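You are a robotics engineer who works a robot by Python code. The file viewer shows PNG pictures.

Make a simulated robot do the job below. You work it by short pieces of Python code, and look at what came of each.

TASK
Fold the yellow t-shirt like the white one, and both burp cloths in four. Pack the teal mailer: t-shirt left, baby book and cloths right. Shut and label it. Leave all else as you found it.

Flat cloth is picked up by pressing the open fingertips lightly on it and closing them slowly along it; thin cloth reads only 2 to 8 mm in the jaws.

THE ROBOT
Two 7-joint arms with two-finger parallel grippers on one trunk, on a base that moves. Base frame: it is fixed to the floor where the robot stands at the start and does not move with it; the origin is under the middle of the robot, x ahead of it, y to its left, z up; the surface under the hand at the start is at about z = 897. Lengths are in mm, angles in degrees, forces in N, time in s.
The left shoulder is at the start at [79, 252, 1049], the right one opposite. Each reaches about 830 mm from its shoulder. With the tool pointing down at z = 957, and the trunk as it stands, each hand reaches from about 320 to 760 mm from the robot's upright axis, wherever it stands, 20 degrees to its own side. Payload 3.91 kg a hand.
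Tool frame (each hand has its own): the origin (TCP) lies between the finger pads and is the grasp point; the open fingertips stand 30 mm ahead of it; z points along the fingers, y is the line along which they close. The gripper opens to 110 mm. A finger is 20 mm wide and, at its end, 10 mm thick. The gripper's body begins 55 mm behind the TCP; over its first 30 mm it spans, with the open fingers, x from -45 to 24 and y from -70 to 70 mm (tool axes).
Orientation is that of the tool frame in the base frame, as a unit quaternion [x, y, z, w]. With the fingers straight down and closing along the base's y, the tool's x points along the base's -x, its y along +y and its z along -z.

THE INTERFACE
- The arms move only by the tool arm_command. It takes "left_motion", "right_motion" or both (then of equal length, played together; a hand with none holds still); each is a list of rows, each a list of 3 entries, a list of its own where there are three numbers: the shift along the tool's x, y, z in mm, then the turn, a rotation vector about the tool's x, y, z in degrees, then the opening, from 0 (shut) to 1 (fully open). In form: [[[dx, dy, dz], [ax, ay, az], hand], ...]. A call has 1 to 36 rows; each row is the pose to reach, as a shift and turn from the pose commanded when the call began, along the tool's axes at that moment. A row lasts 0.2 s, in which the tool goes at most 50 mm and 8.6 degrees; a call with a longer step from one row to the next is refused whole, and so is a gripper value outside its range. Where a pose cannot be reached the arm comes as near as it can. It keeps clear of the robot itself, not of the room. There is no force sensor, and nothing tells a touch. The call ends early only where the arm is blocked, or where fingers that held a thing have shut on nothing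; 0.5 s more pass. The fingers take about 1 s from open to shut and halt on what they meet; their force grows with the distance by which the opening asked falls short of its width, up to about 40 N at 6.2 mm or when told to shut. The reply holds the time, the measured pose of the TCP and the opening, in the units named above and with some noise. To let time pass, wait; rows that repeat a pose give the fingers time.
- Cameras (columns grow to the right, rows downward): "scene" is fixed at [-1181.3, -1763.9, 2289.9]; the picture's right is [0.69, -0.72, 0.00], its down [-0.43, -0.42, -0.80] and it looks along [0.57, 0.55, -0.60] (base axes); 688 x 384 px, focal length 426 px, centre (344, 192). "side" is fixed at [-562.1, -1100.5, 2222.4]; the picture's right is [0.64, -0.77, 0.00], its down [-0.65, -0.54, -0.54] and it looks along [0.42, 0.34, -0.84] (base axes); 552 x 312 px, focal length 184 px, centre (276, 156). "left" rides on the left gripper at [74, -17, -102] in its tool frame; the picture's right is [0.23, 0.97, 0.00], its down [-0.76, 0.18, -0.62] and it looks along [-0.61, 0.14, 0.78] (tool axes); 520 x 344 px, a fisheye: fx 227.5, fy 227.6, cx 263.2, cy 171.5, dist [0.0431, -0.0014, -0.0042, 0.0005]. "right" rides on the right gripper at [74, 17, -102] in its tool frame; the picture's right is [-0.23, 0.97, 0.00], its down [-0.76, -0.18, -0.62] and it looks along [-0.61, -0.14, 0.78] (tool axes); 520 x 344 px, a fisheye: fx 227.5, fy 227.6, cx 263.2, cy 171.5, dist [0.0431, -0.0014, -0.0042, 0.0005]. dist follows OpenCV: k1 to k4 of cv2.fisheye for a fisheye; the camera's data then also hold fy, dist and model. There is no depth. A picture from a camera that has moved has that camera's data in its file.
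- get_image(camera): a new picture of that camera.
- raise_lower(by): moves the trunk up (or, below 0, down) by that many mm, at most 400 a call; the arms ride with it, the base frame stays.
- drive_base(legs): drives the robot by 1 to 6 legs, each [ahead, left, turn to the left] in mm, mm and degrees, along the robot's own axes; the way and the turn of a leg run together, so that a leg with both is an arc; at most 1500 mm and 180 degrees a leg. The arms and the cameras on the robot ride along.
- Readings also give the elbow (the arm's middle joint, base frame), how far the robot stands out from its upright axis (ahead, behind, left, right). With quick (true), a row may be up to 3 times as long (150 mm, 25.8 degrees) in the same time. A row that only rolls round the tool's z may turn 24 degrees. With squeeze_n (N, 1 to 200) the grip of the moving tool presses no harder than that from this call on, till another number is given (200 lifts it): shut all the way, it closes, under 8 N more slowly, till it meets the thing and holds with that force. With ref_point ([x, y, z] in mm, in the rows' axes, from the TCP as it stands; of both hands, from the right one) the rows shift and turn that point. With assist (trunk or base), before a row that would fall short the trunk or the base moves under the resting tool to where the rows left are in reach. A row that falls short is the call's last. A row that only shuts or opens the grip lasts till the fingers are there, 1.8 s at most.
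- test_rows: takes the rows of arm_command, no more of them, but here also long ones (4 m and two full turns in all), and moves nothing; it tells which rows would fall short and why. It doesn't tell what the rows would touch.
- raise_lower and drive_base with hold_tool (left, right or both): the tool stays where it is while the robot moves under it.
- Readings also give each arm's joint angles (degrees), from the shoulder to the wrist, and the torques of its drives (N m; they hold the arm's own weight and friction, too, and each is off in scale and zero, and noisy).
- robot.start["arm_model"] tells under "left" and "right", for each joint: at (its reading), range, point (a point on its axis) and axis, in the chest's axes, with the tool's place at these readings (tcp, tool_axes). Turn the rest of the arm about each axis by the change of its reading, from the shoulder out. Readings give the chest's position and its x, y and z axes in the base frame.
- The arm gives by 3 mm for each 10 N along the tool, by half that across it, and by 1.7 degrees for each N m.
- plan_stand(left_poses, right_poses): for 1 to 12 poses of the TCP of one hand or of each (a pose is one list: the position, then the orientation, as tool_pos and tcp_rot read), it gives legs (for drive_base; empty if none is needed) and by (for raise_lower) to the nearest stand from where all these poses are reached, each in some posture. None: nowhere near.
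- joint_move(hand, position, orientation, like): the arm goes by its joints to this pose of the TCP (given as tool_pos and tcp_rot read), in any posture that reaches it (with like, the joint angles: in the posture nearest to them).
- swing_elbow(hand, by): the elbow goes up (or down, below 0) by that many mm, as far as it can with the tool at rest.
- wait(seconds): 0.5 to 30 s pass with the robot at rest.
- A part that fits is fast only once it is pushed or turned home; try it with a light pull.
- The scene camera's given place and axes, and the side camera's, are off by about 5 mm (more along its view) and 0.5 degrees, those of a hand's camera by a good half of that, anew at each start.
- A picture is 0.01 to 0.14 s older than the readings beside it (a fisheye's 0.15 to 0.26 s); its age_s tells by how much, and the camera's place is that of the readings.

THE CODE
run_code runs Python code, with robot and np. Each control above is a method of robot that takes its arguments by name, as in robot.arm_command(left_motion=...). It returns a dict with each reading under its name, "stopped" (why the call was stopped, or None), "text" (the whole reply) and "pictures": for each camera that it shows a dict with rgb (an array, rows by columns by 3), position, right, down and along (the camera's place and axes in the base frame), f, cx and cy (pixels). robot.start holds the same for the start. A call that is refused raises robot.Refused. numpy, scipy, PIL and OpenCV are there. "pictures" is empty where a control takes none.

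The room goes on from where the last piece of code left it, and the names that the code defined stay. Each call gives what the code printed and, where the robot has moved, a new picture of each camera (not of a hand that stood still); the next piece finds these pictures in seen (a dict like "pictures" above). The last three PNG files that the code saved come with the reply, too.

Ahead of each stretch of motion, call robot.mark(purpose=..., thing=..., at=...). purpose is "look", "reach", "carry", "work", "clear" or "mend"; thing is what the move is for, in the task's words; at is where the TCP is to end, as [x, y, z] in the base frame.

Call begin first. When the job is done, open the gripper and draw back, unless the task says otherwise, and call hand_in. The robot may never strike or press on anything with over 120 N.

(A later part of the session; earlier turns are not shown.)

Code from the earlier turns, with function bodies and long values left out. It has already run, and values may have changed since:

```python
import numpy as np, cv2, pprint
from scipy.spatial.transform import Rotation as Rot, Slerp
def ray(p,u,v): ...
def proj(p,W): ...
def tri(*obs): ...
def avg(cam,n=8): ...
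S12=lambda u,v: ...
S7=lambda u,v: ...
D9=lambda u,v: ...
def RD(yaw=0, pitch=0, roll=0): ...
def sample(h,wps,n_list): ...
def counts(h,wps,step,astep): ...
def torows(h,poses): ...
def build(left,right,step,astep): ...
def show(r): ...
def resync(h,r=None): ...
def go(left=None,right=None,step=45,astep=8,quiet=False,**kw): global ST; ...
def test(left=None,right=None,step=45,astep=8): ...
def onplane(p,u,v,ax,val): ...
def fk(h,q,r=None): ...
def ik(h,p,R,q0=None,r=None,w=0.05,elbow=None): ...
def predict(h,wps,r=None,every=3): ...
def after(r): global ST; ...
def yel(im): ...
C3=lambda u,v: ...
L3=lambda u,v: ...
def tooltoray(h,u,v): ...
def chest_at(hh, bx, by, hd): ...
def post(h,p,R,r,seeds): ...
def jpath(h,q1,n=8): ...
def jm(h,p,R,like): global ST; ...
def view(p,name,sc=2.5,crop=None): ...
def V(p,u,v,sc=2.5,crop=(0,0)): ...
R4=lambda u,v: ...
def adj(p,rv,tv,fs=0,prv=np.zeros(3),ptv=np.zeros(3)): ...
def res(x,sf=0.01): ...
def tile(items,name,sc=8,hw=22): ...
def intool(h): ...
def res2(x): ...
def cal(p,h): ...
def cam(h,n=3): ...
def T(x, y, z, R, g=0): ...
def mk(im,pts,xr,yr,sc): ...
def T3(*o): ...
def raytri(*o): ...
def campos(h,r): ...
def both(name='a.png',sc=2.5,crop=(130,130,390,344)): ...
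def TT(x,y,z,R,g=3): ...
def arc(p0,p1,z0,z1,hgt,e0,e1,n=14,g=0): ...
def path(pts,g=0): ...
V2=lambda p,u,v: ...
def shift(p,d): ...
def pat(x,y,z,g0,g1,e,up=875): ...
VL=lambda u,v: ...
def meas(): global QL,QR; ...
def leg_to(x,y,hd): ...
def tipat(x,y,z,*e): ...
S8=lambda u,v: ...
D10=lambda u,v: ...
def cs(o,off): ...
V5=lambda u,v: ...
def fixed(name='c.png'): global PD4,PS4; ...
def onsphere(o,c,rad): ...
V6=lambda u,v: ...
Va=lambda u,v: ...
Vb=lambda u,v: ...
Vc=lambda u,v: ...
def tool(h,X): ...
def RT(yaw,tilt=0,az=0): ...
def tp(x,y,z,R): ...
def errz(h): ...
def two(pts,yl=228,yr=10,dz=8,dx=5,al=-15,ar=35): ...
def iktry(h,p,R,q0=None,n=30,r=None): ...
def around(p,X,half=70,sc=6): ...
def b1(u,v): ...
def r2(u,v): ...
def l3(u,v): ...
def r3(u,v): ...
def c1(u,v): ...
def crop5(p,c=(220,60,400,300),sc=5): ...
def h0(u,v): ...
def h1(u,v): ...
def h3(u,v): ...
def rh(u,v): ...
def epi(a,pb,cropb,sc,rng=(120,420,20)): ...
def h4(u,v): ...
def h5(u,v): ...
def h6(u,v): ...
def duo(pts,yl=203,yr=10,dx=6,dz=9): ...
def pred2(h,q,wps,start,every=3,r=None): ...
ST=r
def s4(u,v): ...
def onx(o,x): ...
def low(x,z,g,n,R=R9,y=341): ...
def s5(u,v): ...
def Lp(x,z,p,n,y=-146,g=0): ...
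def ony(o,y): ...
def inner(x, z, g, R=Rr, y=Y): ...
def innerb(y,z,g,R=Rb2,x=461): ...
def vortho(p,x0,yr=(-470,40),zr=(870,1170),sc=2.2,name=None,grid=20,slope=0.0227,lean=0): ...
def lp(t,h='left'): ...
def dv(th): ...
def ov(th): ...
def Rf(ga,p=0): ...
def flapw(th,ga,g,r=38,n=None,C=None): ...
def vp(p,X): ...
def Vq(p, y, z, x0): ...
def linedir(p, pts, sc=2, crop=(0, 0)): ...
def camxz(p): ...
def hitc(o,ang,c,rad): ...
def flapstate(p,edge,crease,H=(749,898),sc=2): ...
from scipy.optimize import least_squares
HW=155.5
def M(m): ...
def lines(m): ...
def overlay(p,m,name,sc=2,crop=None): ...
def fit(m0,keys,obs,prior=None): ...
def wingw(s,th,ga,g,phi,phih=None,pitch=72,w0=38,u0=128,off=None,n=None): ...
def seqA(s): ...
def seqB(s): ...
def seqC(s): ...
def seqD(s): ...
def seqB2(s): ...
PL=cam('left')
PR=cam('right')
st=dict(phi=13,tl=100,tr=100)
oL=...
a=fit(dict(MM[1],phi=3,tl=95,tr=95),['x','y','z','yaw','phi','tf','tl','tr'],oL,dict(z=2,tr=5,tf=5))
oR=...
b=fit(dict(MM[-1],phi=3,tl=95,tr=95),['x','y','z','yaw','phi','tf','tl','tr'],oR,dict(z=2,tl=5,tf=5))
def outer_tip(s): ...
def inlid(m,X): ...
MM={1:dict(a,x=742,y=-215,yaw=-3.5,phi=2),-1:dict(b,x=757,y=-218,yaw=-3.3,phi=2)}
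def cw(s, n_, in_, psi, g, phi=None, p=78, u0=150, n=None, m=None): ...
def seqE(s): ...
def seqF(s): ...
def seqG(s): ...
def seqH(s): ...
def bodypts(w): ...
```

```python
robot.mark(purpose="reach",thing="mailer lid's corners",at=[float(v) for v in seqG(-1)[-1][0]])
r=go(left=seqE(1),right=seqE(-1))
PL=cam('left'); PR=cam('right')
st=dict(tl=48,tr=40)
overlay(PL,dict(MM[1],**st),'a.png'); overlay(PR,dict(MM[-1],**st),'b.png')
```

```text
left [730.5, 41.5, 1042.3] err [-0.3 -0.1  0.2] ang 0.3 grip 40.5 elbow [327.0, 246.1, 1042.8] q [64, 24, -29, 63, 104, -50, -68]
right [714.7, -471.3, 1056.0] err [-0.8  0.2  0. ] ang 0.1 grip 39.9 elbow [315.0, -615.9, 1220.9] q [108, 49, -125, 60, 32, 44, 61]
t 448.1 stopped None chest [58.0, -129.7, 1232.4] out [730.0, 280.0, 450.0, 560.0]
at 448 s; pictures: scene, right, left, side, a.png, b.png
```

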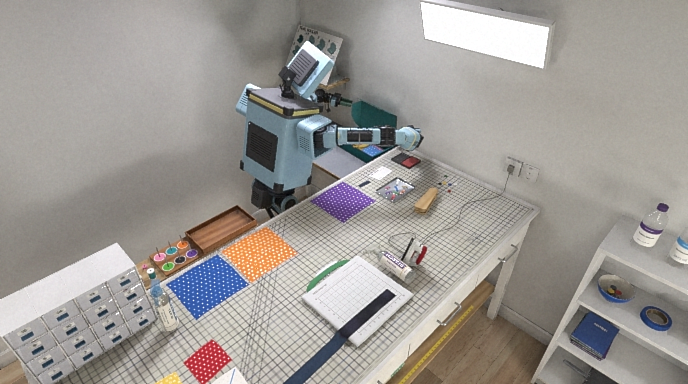

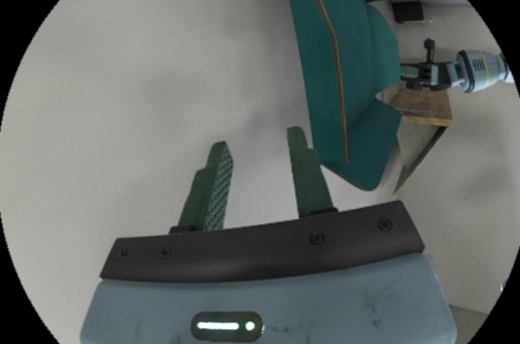

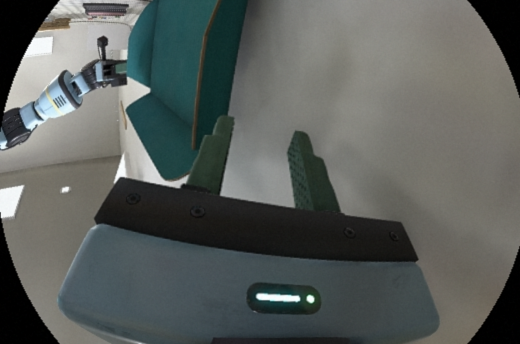

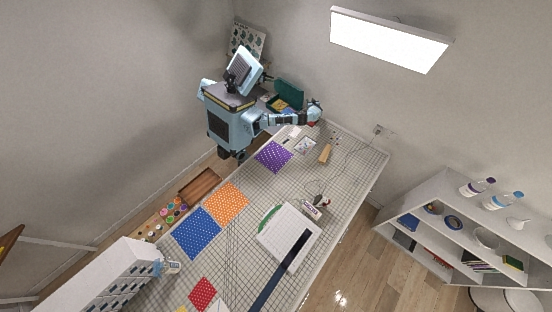

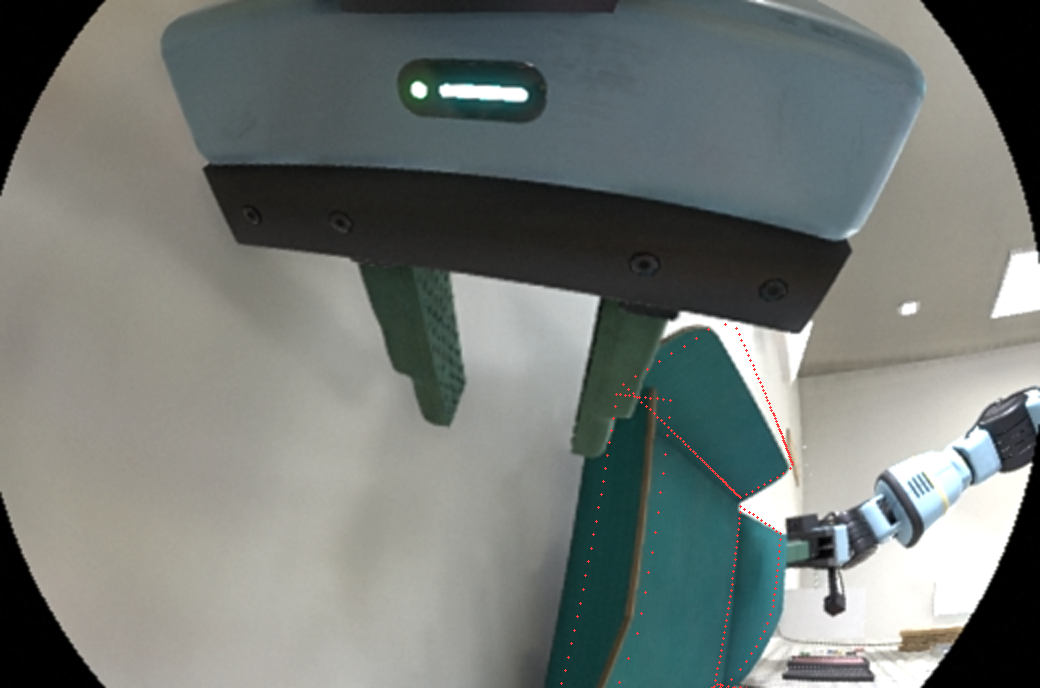

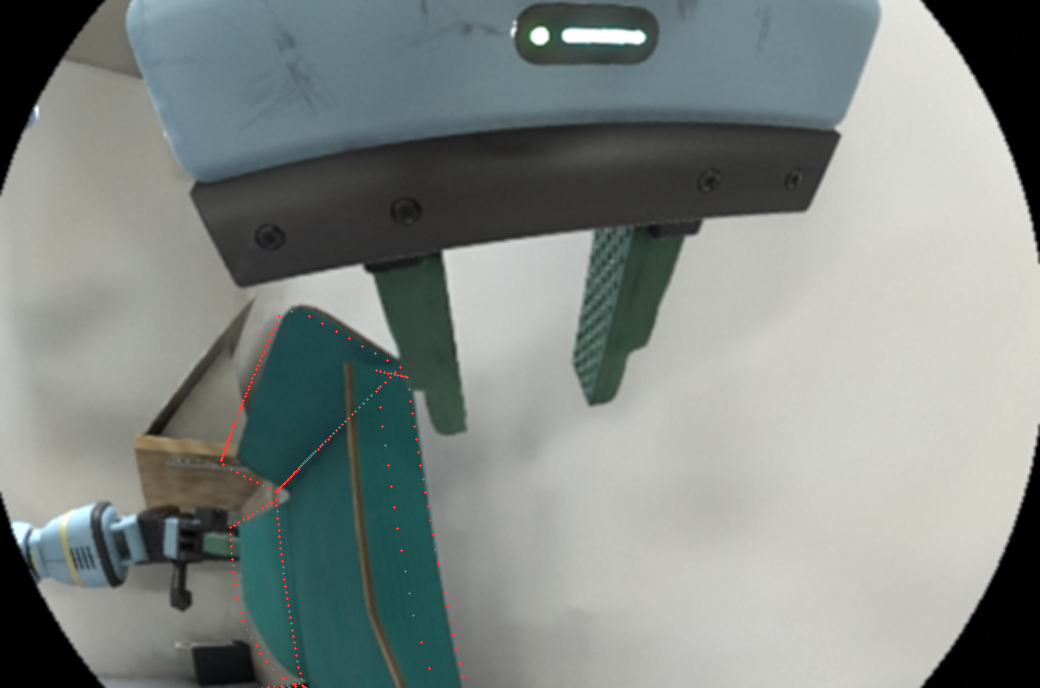

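```python
def resid(m,obs):
    fn=dict(zip('WFBP',M(m))); e=[]
    for o,spec in obs:
        q=np.array(o[1:])
        if isinstance(spec,list):
            A=fn[spec[0][0]](*spec[0][1:]); Bb=fn[spec[1][0]](*spec[1][1:])
            nrm=np.cross(A-o[0]['position'],Bb-o[0]['position']); nrm/=np.linalg.norm(nrm); e.append(227*nrm@ray(*o))
        else: e+=list(proj(o[0],fn[spec[0]](*spec[1:]))-q)
    return e
def fit2(oL,oR,init,prior,free=('yaw','phi','tf','tl','tr')):
    base={s:dict(MM[s],**init) for s in(1,-1)}
    def mk(v):
        out={}
        for i,s in enumerate((1,-1)):
            m=dict(base[s]); m.update(zip('xyz',v[3*i:3*i+3])); m.update(zip(free,v[8:])); m['yaw']+=v[6+i]; out[s]=m
        return out
    v0=[base[s][k] for s in(1,-1) for k in 'xyz']+[0,0]+[base[1][k] for k in free]
    def f(v):
        m=mk(v); e=resid(m[1],oL)+resid(m[-1],oR)+[v[6]/.6,v[7]/.6]
        for k,sg in prior.items():
            for s in(1,-1): e.append((m[s][k]-base[s][k])/sg)
        return e
    s=least_squares(f,v0); m=mk(s.x)
    for k in m: m[k]={a:round(float(b),1) for a,b in m[k].items()}; print(m[k])
    print(np.round(s.fun,1).tolist()); return m
cl_=[('W',1,0,0,1.5),('W',1,190,0,1.5)]; cr_=[('W',-1,0,0,1.5),('W',-1,190,0,1.5)]
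oL=[(V(PL,653,390,2),('W',1,168,62)),(V(PL,628,618,2),('W',1,87,62)),(V(PL,787,535,2),('W',-1,168,62)),(V(PL,740,503,2),('F',-150,0)),(V(PL,788,468,2),('F',-146,62)),(V(PL,708,327,2),('F',146,62)),(V(PL,583,470,2),cl_),(V(PL,547,680,2),cl_)]
oR=[(V(PR,348,364,2),('W',-1,168,62)),(V(PR,371,612,2),('W',-1,87,62)),(V(PR,240,527,2),('W',1,168,62)),(V(PR,286,493,2),('F',150,0)),(V(PR,237,457,2),('F',146,62)),(V(PR,297,306,2),('F',-146,62)),(V(PR,414,410,2),cr_),(V(PR,461,680,2),cr_)]
m=fit2(oL,oR,dict(tl=48,tr=48,tf=62),dict(z=3,y=5,x=8))
overlay(PL,m[1],'a.png'); overlay(PR,m[-1],'b.png')
for s in(1,-1): print(M(m[s])[0](s,150,0).round(1),M(MM[s])[0](s,150,0).round(1))
```

```text
{'x': 739.8, 'y': -213.9, 'z': 888.2, 'yaw': -5.3, 'phi': -0.4, 'tf': 65.0, 'tl': 52.2, 'tr': 47.8}
{'x': 755.2, 'y': -220.5, 'z': 901.5, 'yaw': -5.5, 'phi': -0.4, 'tf': 65.0, 'tl': 52.2, 'tr': 47.8}
[0.4, -2.1, 0.4, -1.1, 0.5, 2.8, 0.9, 3.6, -0.8, 0.3, 0.2, 1.3, -0.7, -0.6, -0.7, -1.3, 0.3, 0.3, 0.5, 1.3, -1.3, 1.6, 0.7, -2.2, 1.1, 0.9, -1.6, 0.9, 0.2, -0.2, 0.5, 0.3, 0.2, -0.5, -0.3, -0.2]
[ 755.2  -59.2 1038.2] [ 746.3  -59.5 1036.6]
[ 741.3 -375.4 1051.5] [ 742.8 -372.9 1050.5]
at 448 s; pictures: a.png, b.png
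```

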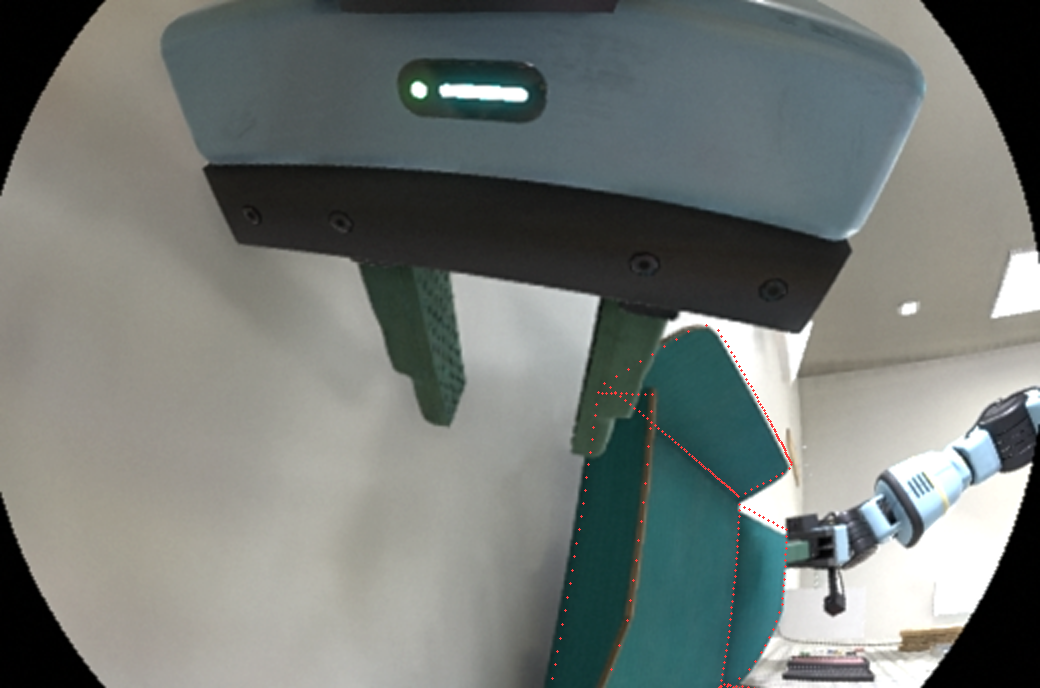

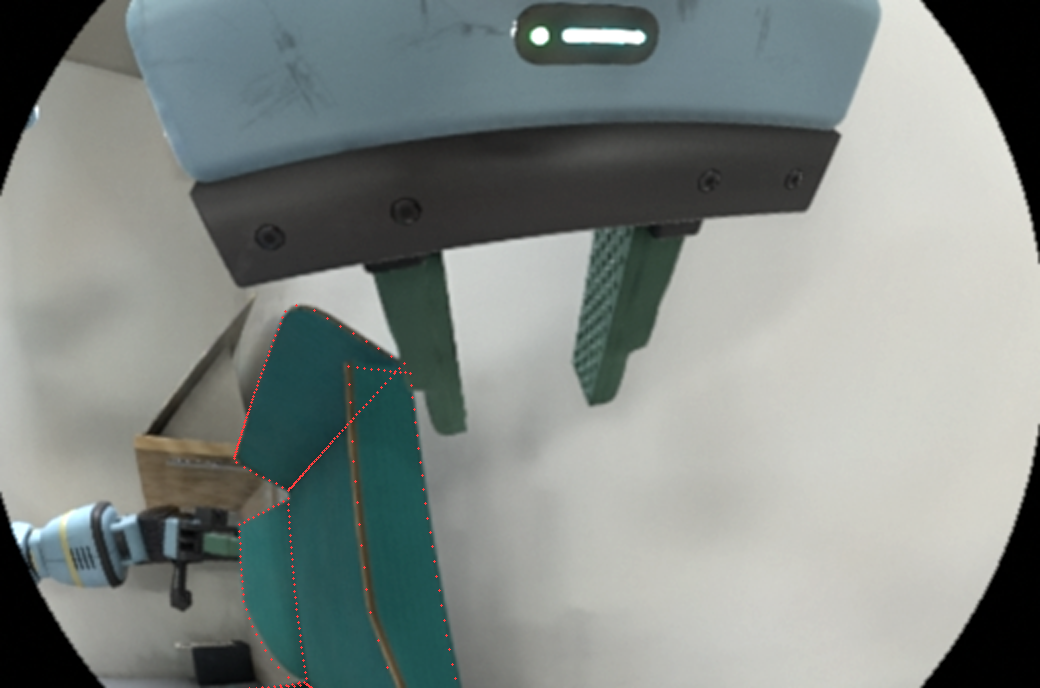

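```python
MM=m
def seqF(s): return [cw(s,-11,-60,57,40,n=2),cw(s,-12,-24,63,52,n=4)]
test(left=seqF(1),right=seqF(-1))
print([ (w[0]+w[1].apply([0,w[2]/2+11,30])).round() for w in seqF(1)+seqG(1)])
robot.mark(purpose="work",thing="mailer lid's side wings",at=[float(v) for v in seqG(-1)[-1][0]])
r=go(left=seqF(1),right=seqF(-1))
PL=cam('left'); PR=cam('right')
st=dict(tl=88,tr=88)
overlay(PL,dict(MM[1],**st),'a.png'); overlay(PR,dict(MM[-1],**st),'b.png')
```

```text
6 rows: every row is in reach
[array([ 781.,    5., 1038.]), array([ 780.,  -32., 1038.]), array([ 778.,  -71., 1038.]), array([ 772.,  -70., 1038.])]
left [734.0, -18.8, 1044.5] err [-0.4 -0.1 -0.1] ang 0.1 grip 52.1 elbow [361.1, 198.9, 1068.1] q [71, 16, -31, 50, 106, -60, -73]
right [712.5, -412.5, 1057.7] err [-0.8 -1.3 -0.2] ang 0.3 grip 51.4 elbow [334.0, -596.0, 1227.0] q [109, 44, -125, 61, 28, 46, 65]
t 449.8 stopped None chest [58.2, -129.8, 1232.4] out [730.0, 280.0, 400.0, 540.0]
at 450 s; pictures: scene, right, left, side, a.png, b.png
```

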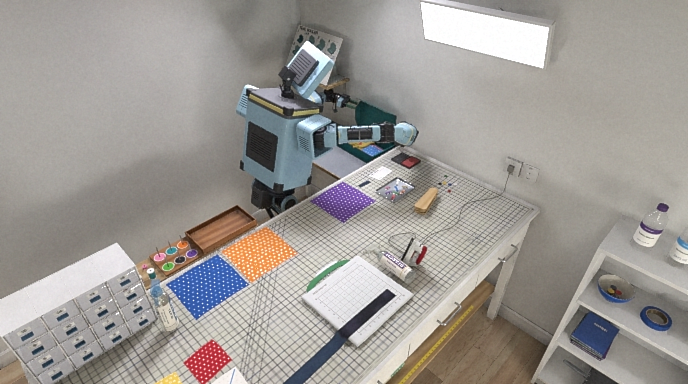

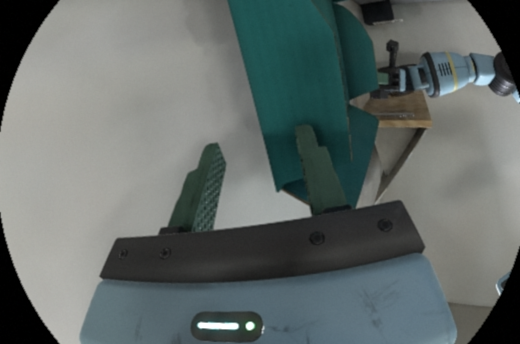

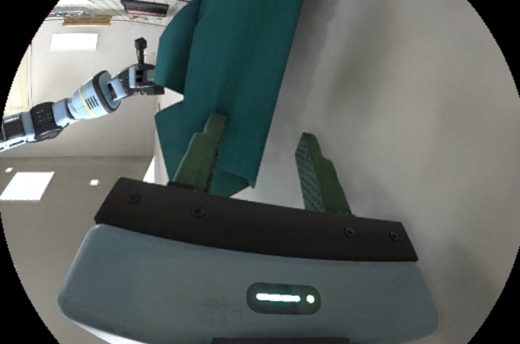

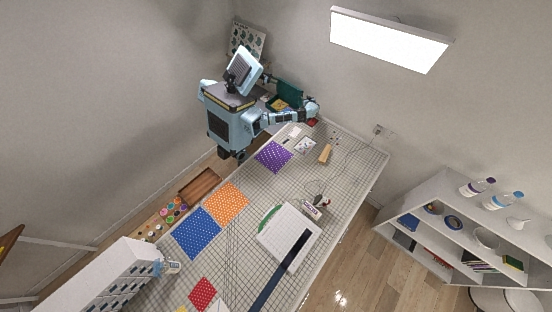

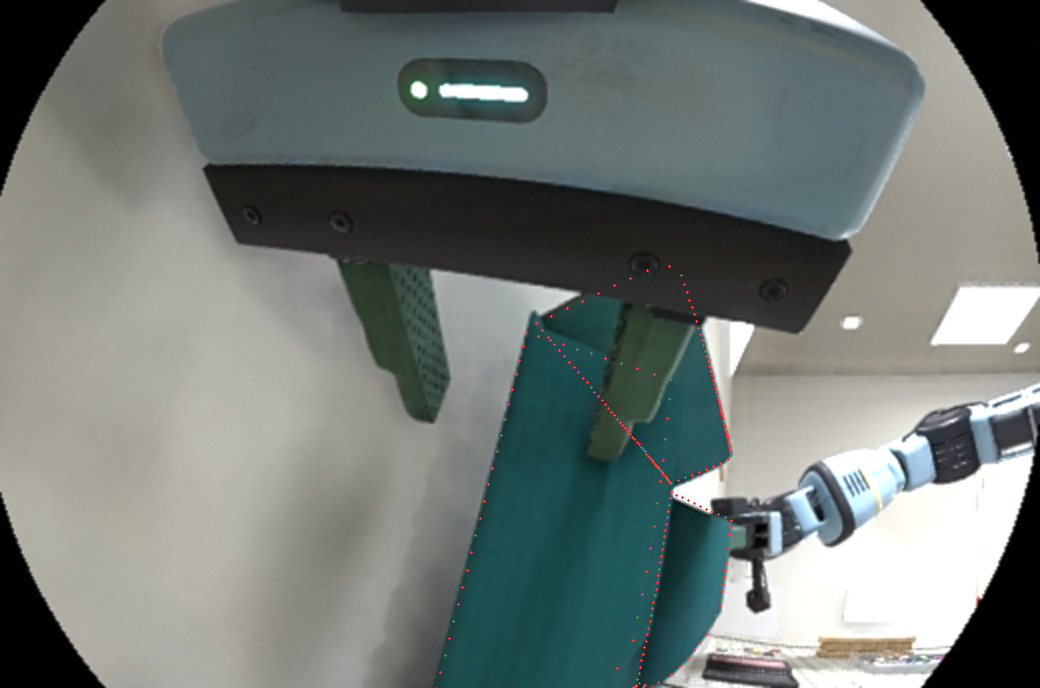

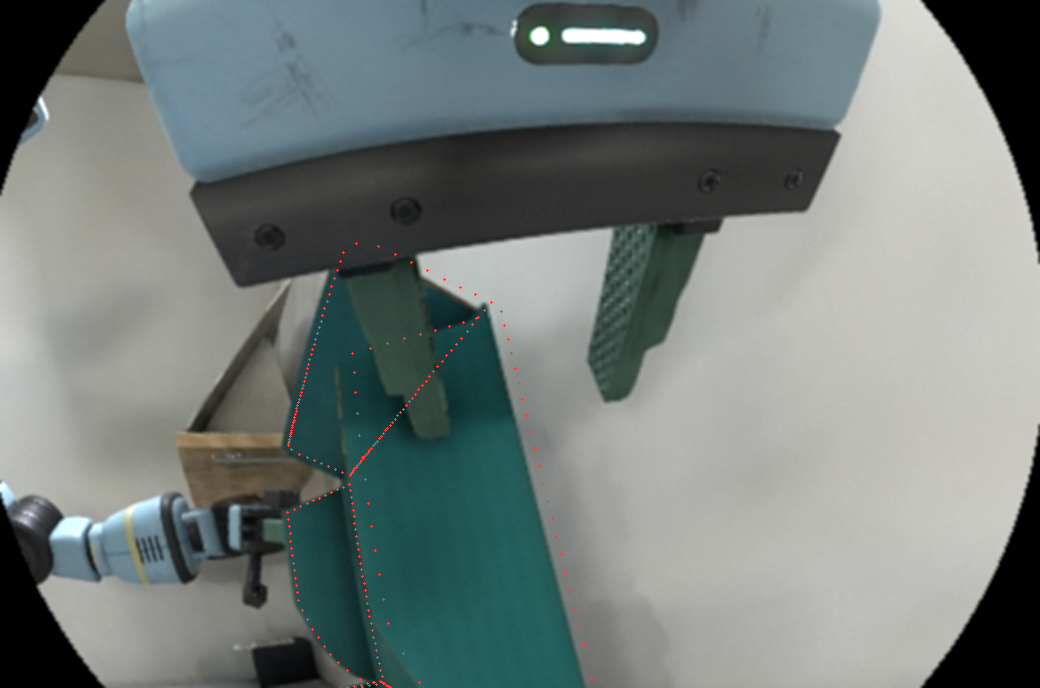

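```python
def seqG(s): return [cw(s,-12,14,66,53,n=4),cw(s,-7,15,70,47,5,77,n=2)]
def seqH(s): return [cw(s,-4.5,15,81,47,20,71,152,4),cw(s,-2.5,15,94,47,40,63,155,4),cw(s,-3.7,15,108,47,60,56,158,4)]
Wl=seqG(1)+seqH(1)[:1]; Wr=seqG(-1)+seqH(-1)[:1]
test(left=Wl,right=Wr)
robot.mark(purpose="work",thing="mailer lid",at=[float(v) for v in seqH(1)[-1][0]])
r=go(left=Wl,right=Wr)
PL=cam('left'); PR=cam('right')
st=dict(tl=118,tr=118,phi=20)
overlay(PL,dict(MM[1],**st),'a.png'); overlay(PR,dict(MM[-1],**st),'b.png')
```

```text
10 rows: every row is in reach
left [678.1, -42.3, 1032.5] err [-0.2  0.3  0.2] ang 0.4 grip 47.0 elbow [349.2, 206.8, 1052.9] q [68, 18, -33, 57, 106, -68, -93]
right [662.2, -378.1, 1045.9] err [-0.5 -0.9  0.3] ang 0.4 grip 46.8 elbow [324.0, -606.8, 1225.0] q [108, 47, -122, 68, 18, 50, 46]
t 452.3 stopped None chest [57.6, -129.8, 1232.8] out [680.0, 280.0, 410.0, 550.0]
at 452 s; pictures: scene, right, left, side, a.png, b.png
```

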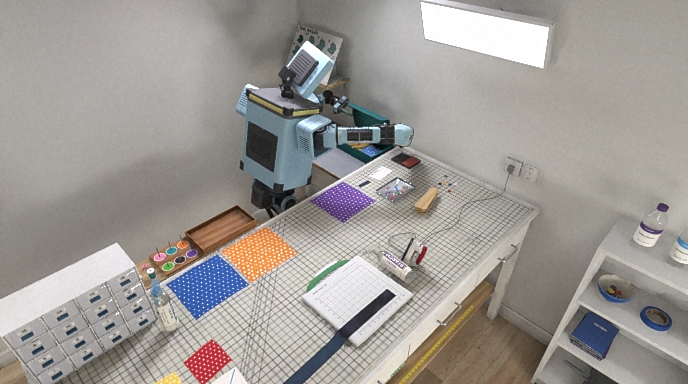

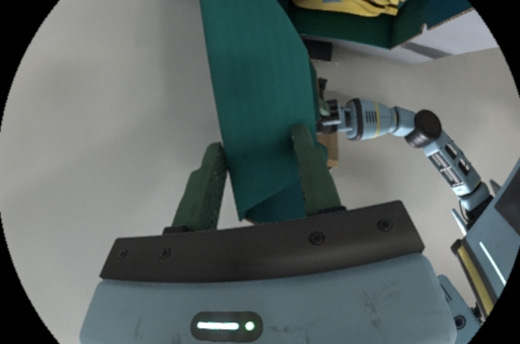

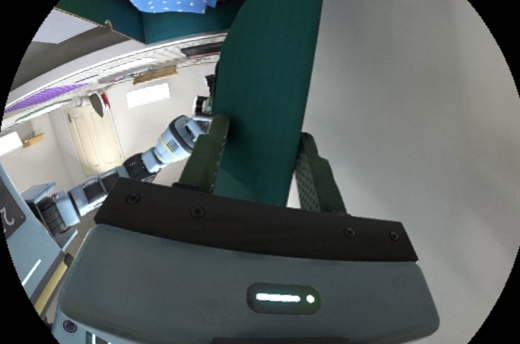

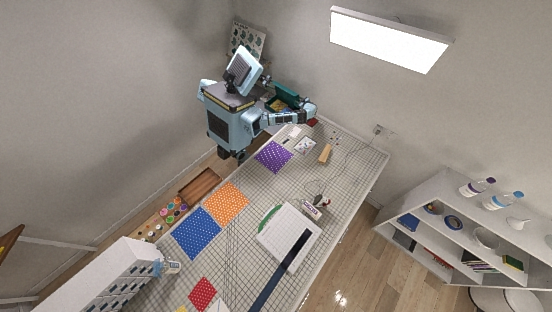

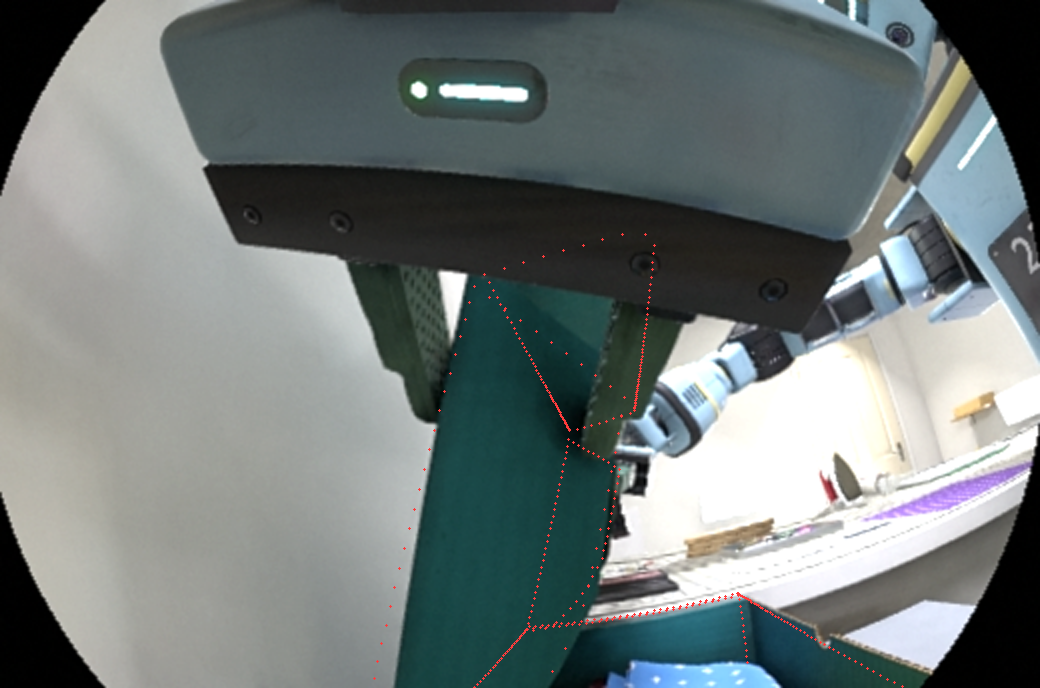

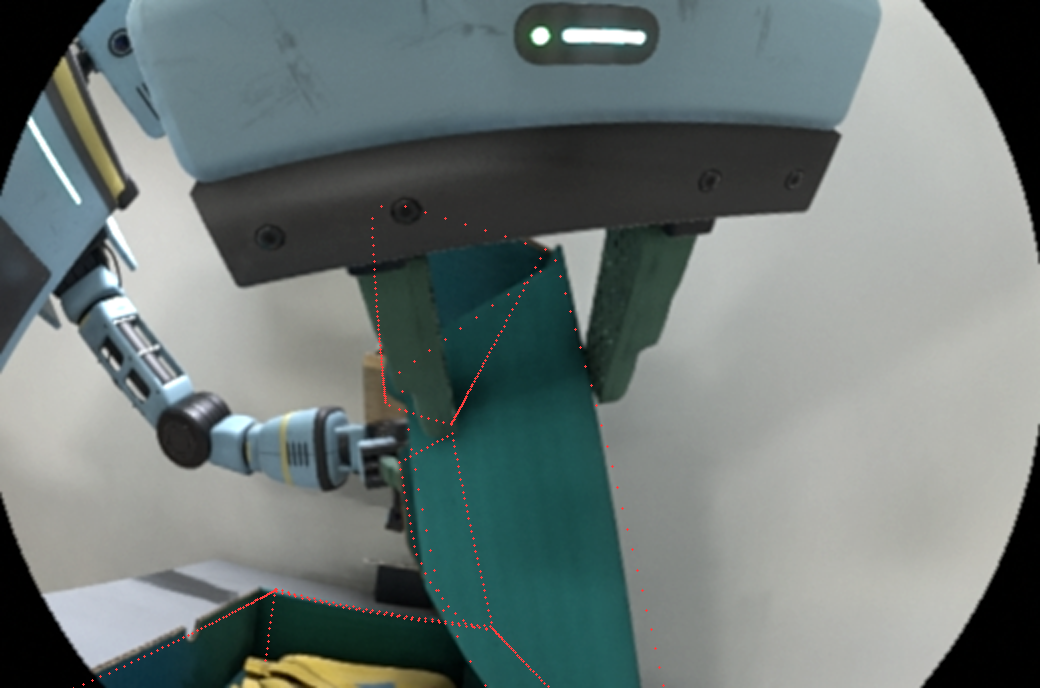

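```python
cl_=[('P',0,HW+1,1.5),('P',190,HW+1,1.5)]; cr_=[('P',0,-HW-1,1.5),('P',190,-HW-1,1.5)]
oL=[(V(PL,745,596,2),('B',-202,-160,0)),(V(PL,466,280,2),cl_),(V(PL,437,430,2),cl_),(V(PL,397,680,2),cl_),(V(PL,620,618,2),[('B',0,-160,0),('B',-200,-160,0)]),(V(PL,900,672,2),[('B',-202,160,0),('B',-202,-160,0)])]
oR=[(V(PR,267,589,2),('B',-202,160,0)),(V(PR,560,247,2),('P',200,-HW,1.5)),(V(PR,598,410,2),cr_),(V(PR,638,680,2),cr_),(V(PR,430,611,2),[('B',0,160,0),('B',-200,160,0)]),(V(PR,120,660,2),[('B',-202,160,0),('B',-202,-160,0)])]
m=fit2(oL,oR,dict(tl=118,tr=118,phi=16),dict(z=1.5,y=2,x=15),free=('yaw','phi'))
overlay(PL,m[1],'a.png'); overlay(PR,m[-1],'b.png')
print(inlid(m[1],outer_tip(1)),inlid(m[-1],outer_tip(-1)))
```

```text
{'x': 729.3, 'y': -215.0, 'z': 886.1, 'yaw': -4.6, 'phi': 15.6, 'tf': 65.0, 'tl': 118.0, 'tr': 118.0}
{'x': 746.7, 'y': -213.2, 'z': 900.2, 'yaw': -5.7, 'phi': 15.6, 'tf': 65.0, 'tl': 118.0, 'tr': 118.0}
[-0.2, 1.2, -0.7, 0.1, 1.1, -0.5, -0.6, -0.5, 0.3, -0.5, 1.1, 0.6, -1.2, 4.6, -1.6, 0.9, -0.9, -1.4, -0.9, -0.6, 3.7, -0.7, -0.6]
[150.9  -4.7 143.1] [ 151.2   -2.2 -148.1]
at 452 s; pictures: a.png, b.png
```

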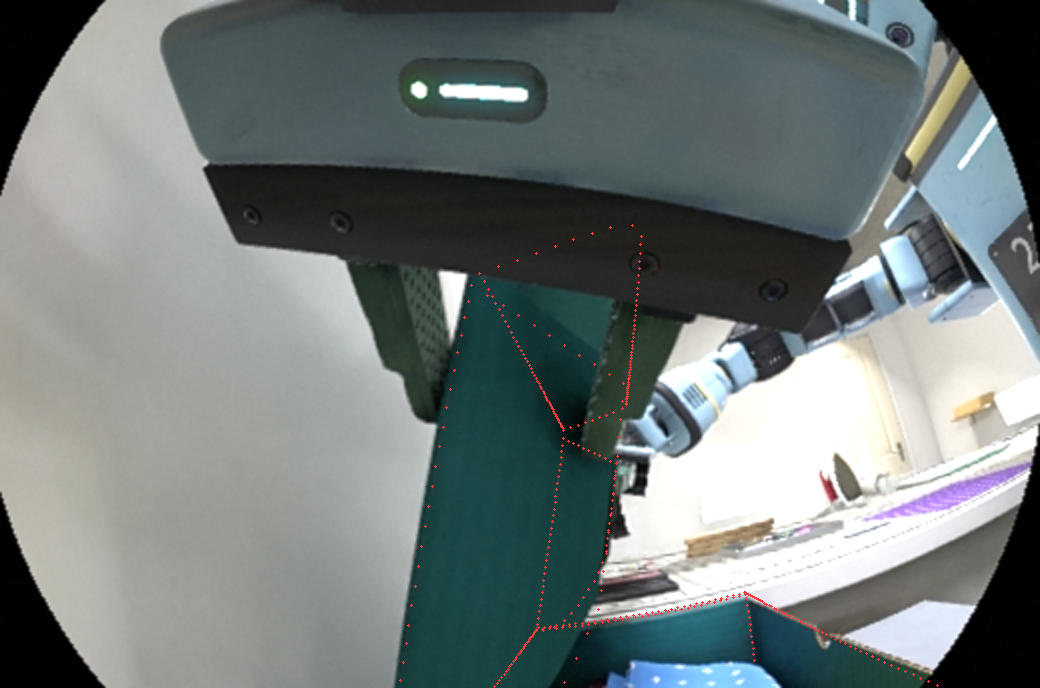

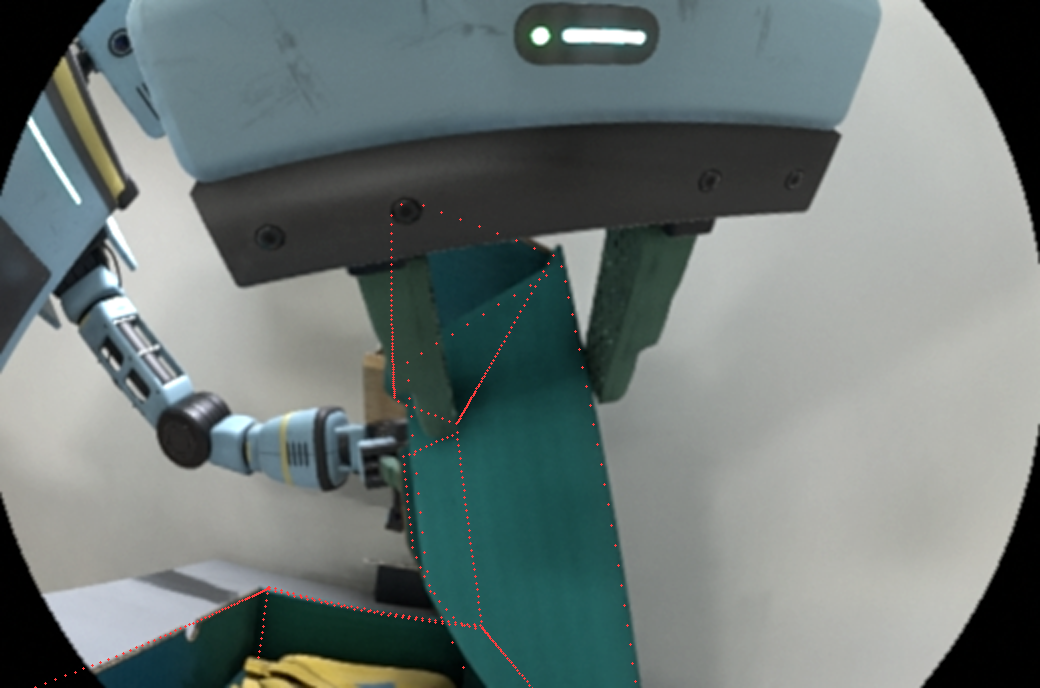

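```python
MM={1:dict(m[1],yaw=-4.9,x=728.5),-1:dict(m[-1],yaw=-5.2,y=-215.5,x=746.5)}
def seqH(s): return [cw(s,-4,15,86,47,28,68,149,3),cw(s,-2.5,15,94,47,42,63,148,3)]
test(left=seqH(1),right=seqH(-1))
r=go(left=seqH(1),right=seqH(-1))
PL=cam('left'); PR=cam('right')
st=dict(tl=108,tr=108,phi=42)
overlay(PL,dict(MM[1],**st),'a.png'); overlay(PR,dict(MM[-1],**st),'b.png')
```

```text
6 rows: every row is in reach
left [621.1, -35.9, 994.3] err [0.1 0.5 0.9] ang 0.3 grip 47.2 elbow [304.1, 251.0, 1020.0] q [58, 26, -36, 78, 99, -63, -108]
right [609.0, -373.0, 1007.7] err [-0.4 -0.5  0.2] ang 0.1 grip 46.8 elbow [292.9, -637.1, 1227.0] q [109, 54, -123, 84, 7, 37, 24]
t 454.0 stopped None chest [57.1, -130.0, 1233.3] out [620.0, 280.0, 460.0, 580.0]
at 454 s; pictures: scene, right, left, side, a.png, b.png
```

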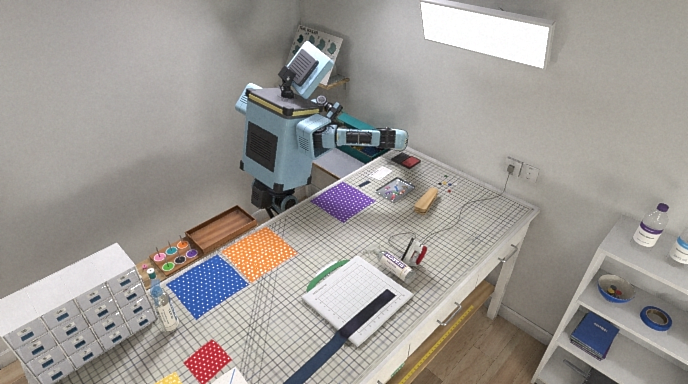

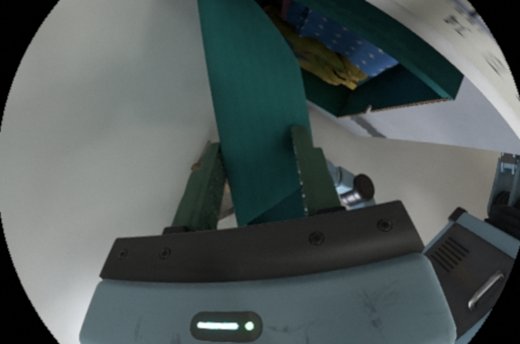

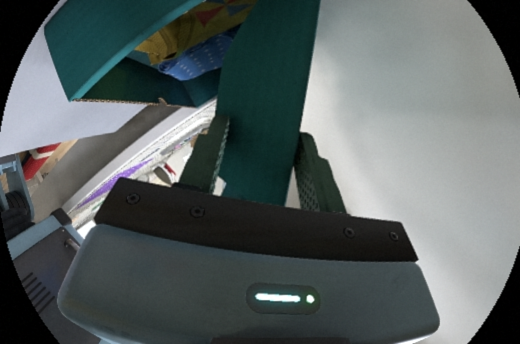

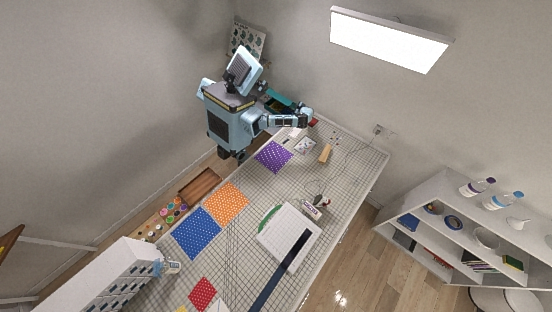

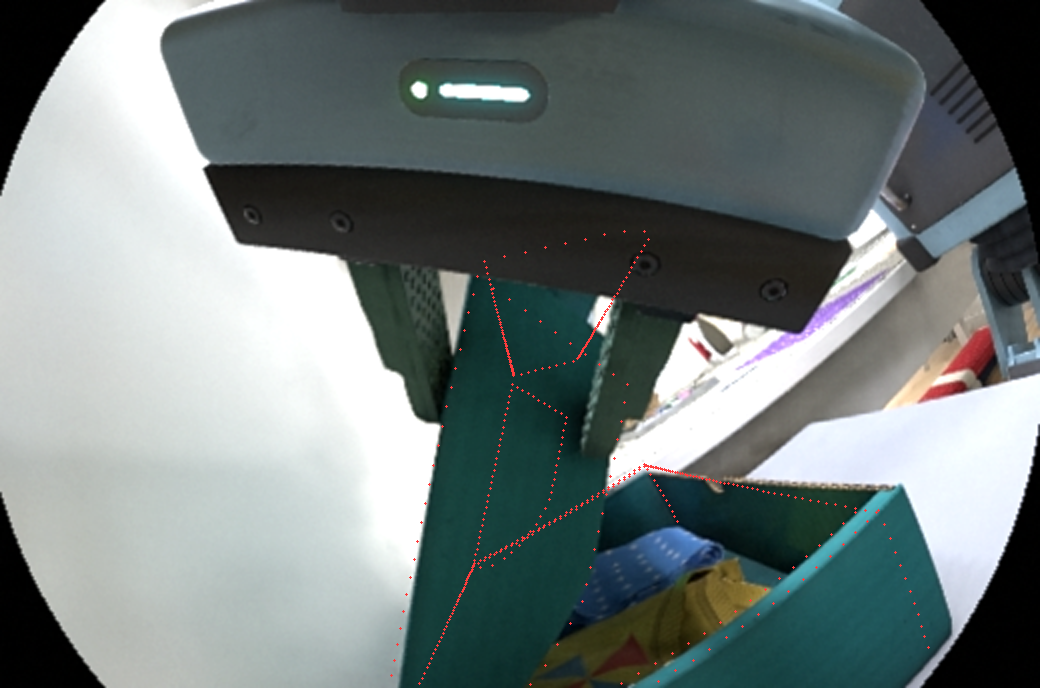

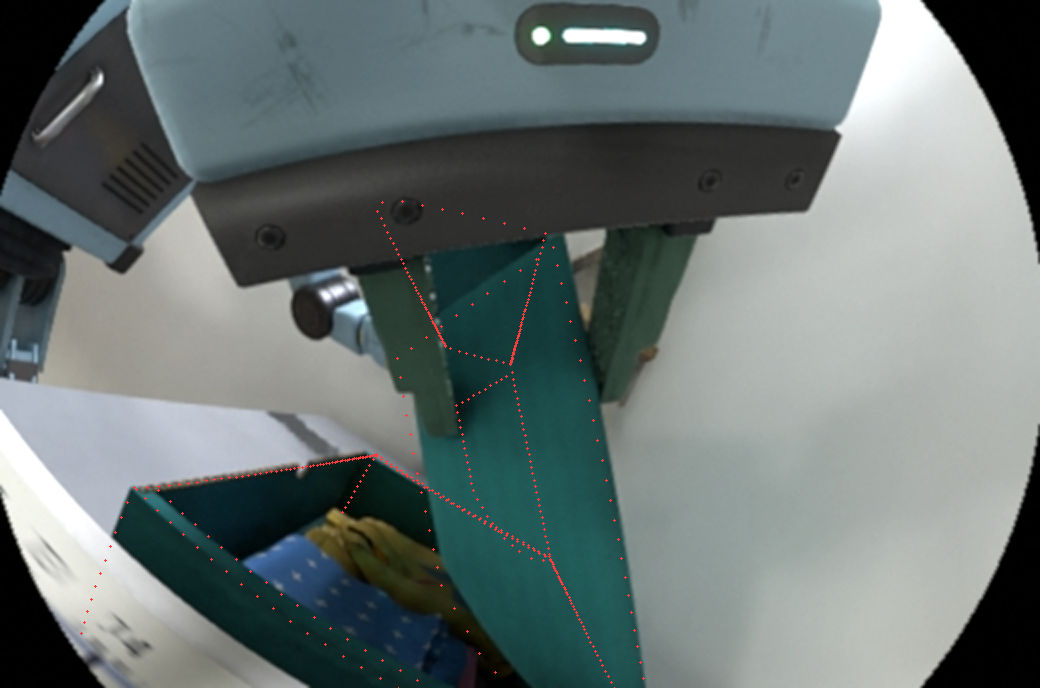

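```python
oL=[(V(PL,650,471,2),('B',-202,-160,0)),(V(PL,901,486,2),('B',-203,168,0)),(V(PL,951,632,2),('B',-203,168,-70)),(V(PL,470,280,2),cl_),(V(PL,440,430,2),cl_),(V(PL,400,680,2),cl_),(V(PL,716,487,2),('B',-202,0,-6)),(V(PL,790,578,2),[('B',0,158,0),('B',-200,158,0)])]
oR=[(V(PR,372,456,2),('B',-202,160,0)),(V(PR,133,489,2),('B',-203,-168,0)),(V(PR,566,240,2),cr_),(V(PR,601,410,2),cr_),(V(PR,645,680,2),cr_),(V(PR,301,470,2),('B',-202,0,-6)),(V(PR,300,605,2),[('B',0,-158,0),('B',-200,-158,0)])]
m=fit2(oL,oR,dict(tl=108,tr=108,phi=40),dict(z=3,y=5,x=15),free=('yaw','phi'))
overlay(PL,m[1],'a.png'); overlay(PR,m[-1],'b.png')
print(inlid(m[1],outer_tip(1)),inlid(m[-1],outer_tip(-1)))
```

```text
{'x': 723.5, 'y': -204.2, 'z': 886.3, 'yaw': -3.1, 'phi': 40.0, 'tf': 65.0, 'tl': 108.0, 'tr': 108.0}
{'x': 742.2, 'y': -210.9, 'z': 898.8, 'yaw': -4.3, 'phi': 40.0, 'tf': 65.0, 'tl': 108.0, 'tr': 108.0}
[1.8, 3.0, -0.8, -3.1, 1.0, 1.6, -0.5, -0.3, 0.7, 0.1, 2.6, -0.6, 1.4, 1.6, 0.1, 0.5, -0.6, -0.3, 1.1, -2.5, -0.4, 1.0, 1.0, -1.0, 0.1, -0.5, 2.2, 0.9, -0.3, -0.3]
[142.2  -5.6 133.4] [ 1.478e+02  1.000e-01 -1.438e+02]
at 454 s; pictures: a.png, b.png
```

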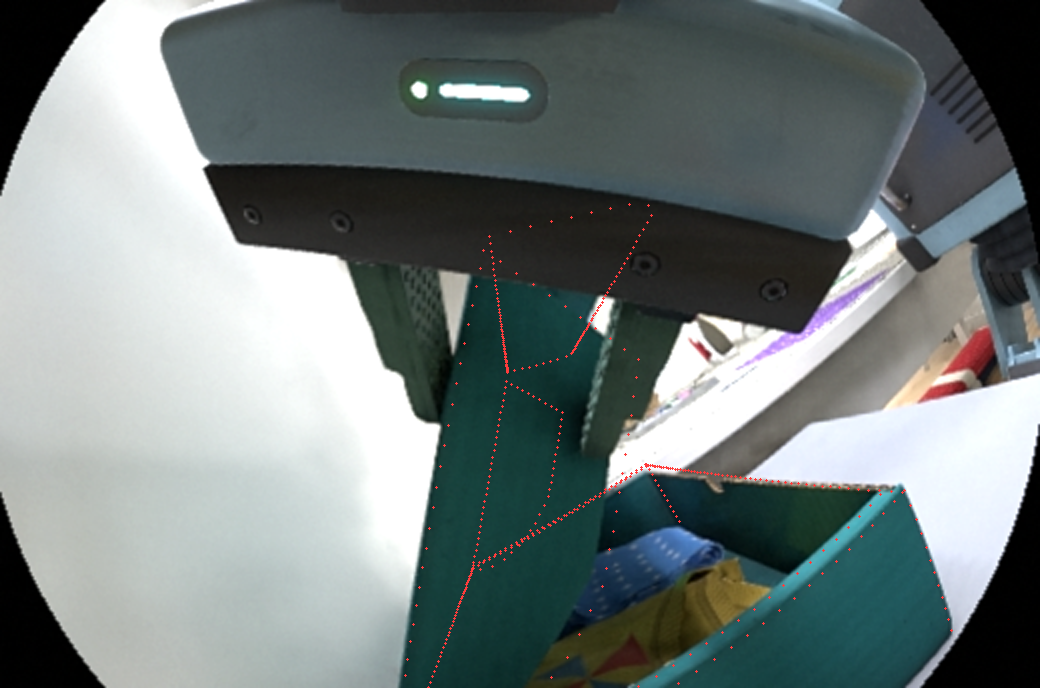

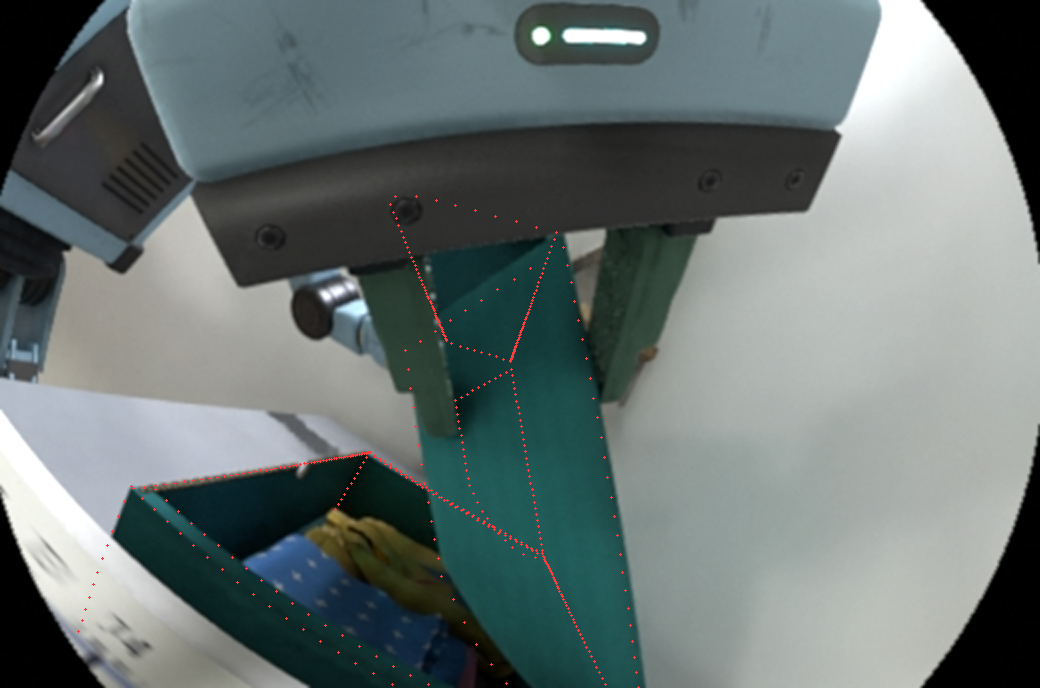

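```python
MM={1:dict(m[1],yaw=-3.3,y=-205.5),-1:dict(m[-1],yaw=-4.0)}
Wl=[cw(1,-4,19,102,47,51,59,146,3),cw(1,-4,18,110,47,61,56,149,3)]
Wr=[cw(-1,-3,13,101,47,51,59,150,3),cw(-1,-4,14,108,47,61,56,152,3)]
print(bodypts(Wr[-1])[:,2].min(),bodypts(Wl[-1])[:,2].min())
test(left=Wl,right=Wr)
r=go(left=Wl,right=Wr)
PL=cam('left'); PR=cam('right')
st=dict(tl=98,tr=98,phi=61)
overlay(PL,dict(MM[1],**st),'a.png'); overlay(PR,dict(MM[-1],**st),'b.png')
```

```text
932.6217201435819 922.0379421264943
6 rows: every row is in reach
left [583.7, -27.8, 959.2] err [-0.1  0.5  0.9] ang 0.2 grip 47.0 elbow [267.2, 285.9, 1009.0] q [51, 33, -40, 94, 82, -54, -115]
right [577.0, -373.3, 971.8] err [-0.8 -1.1  0.5] ang 0.3 grip 46.8 elbow [270.1, -655.0, 1222.8] q [108, 59, -123, 97, -6, 20, 8]
t 455.7 stopped None chest [57.2, -130.0, 1233.3] out [580.0, 280.0, 500.0, 600.0]
at 456 s; pictures: scene, right, left, side, a.png, b.png
```

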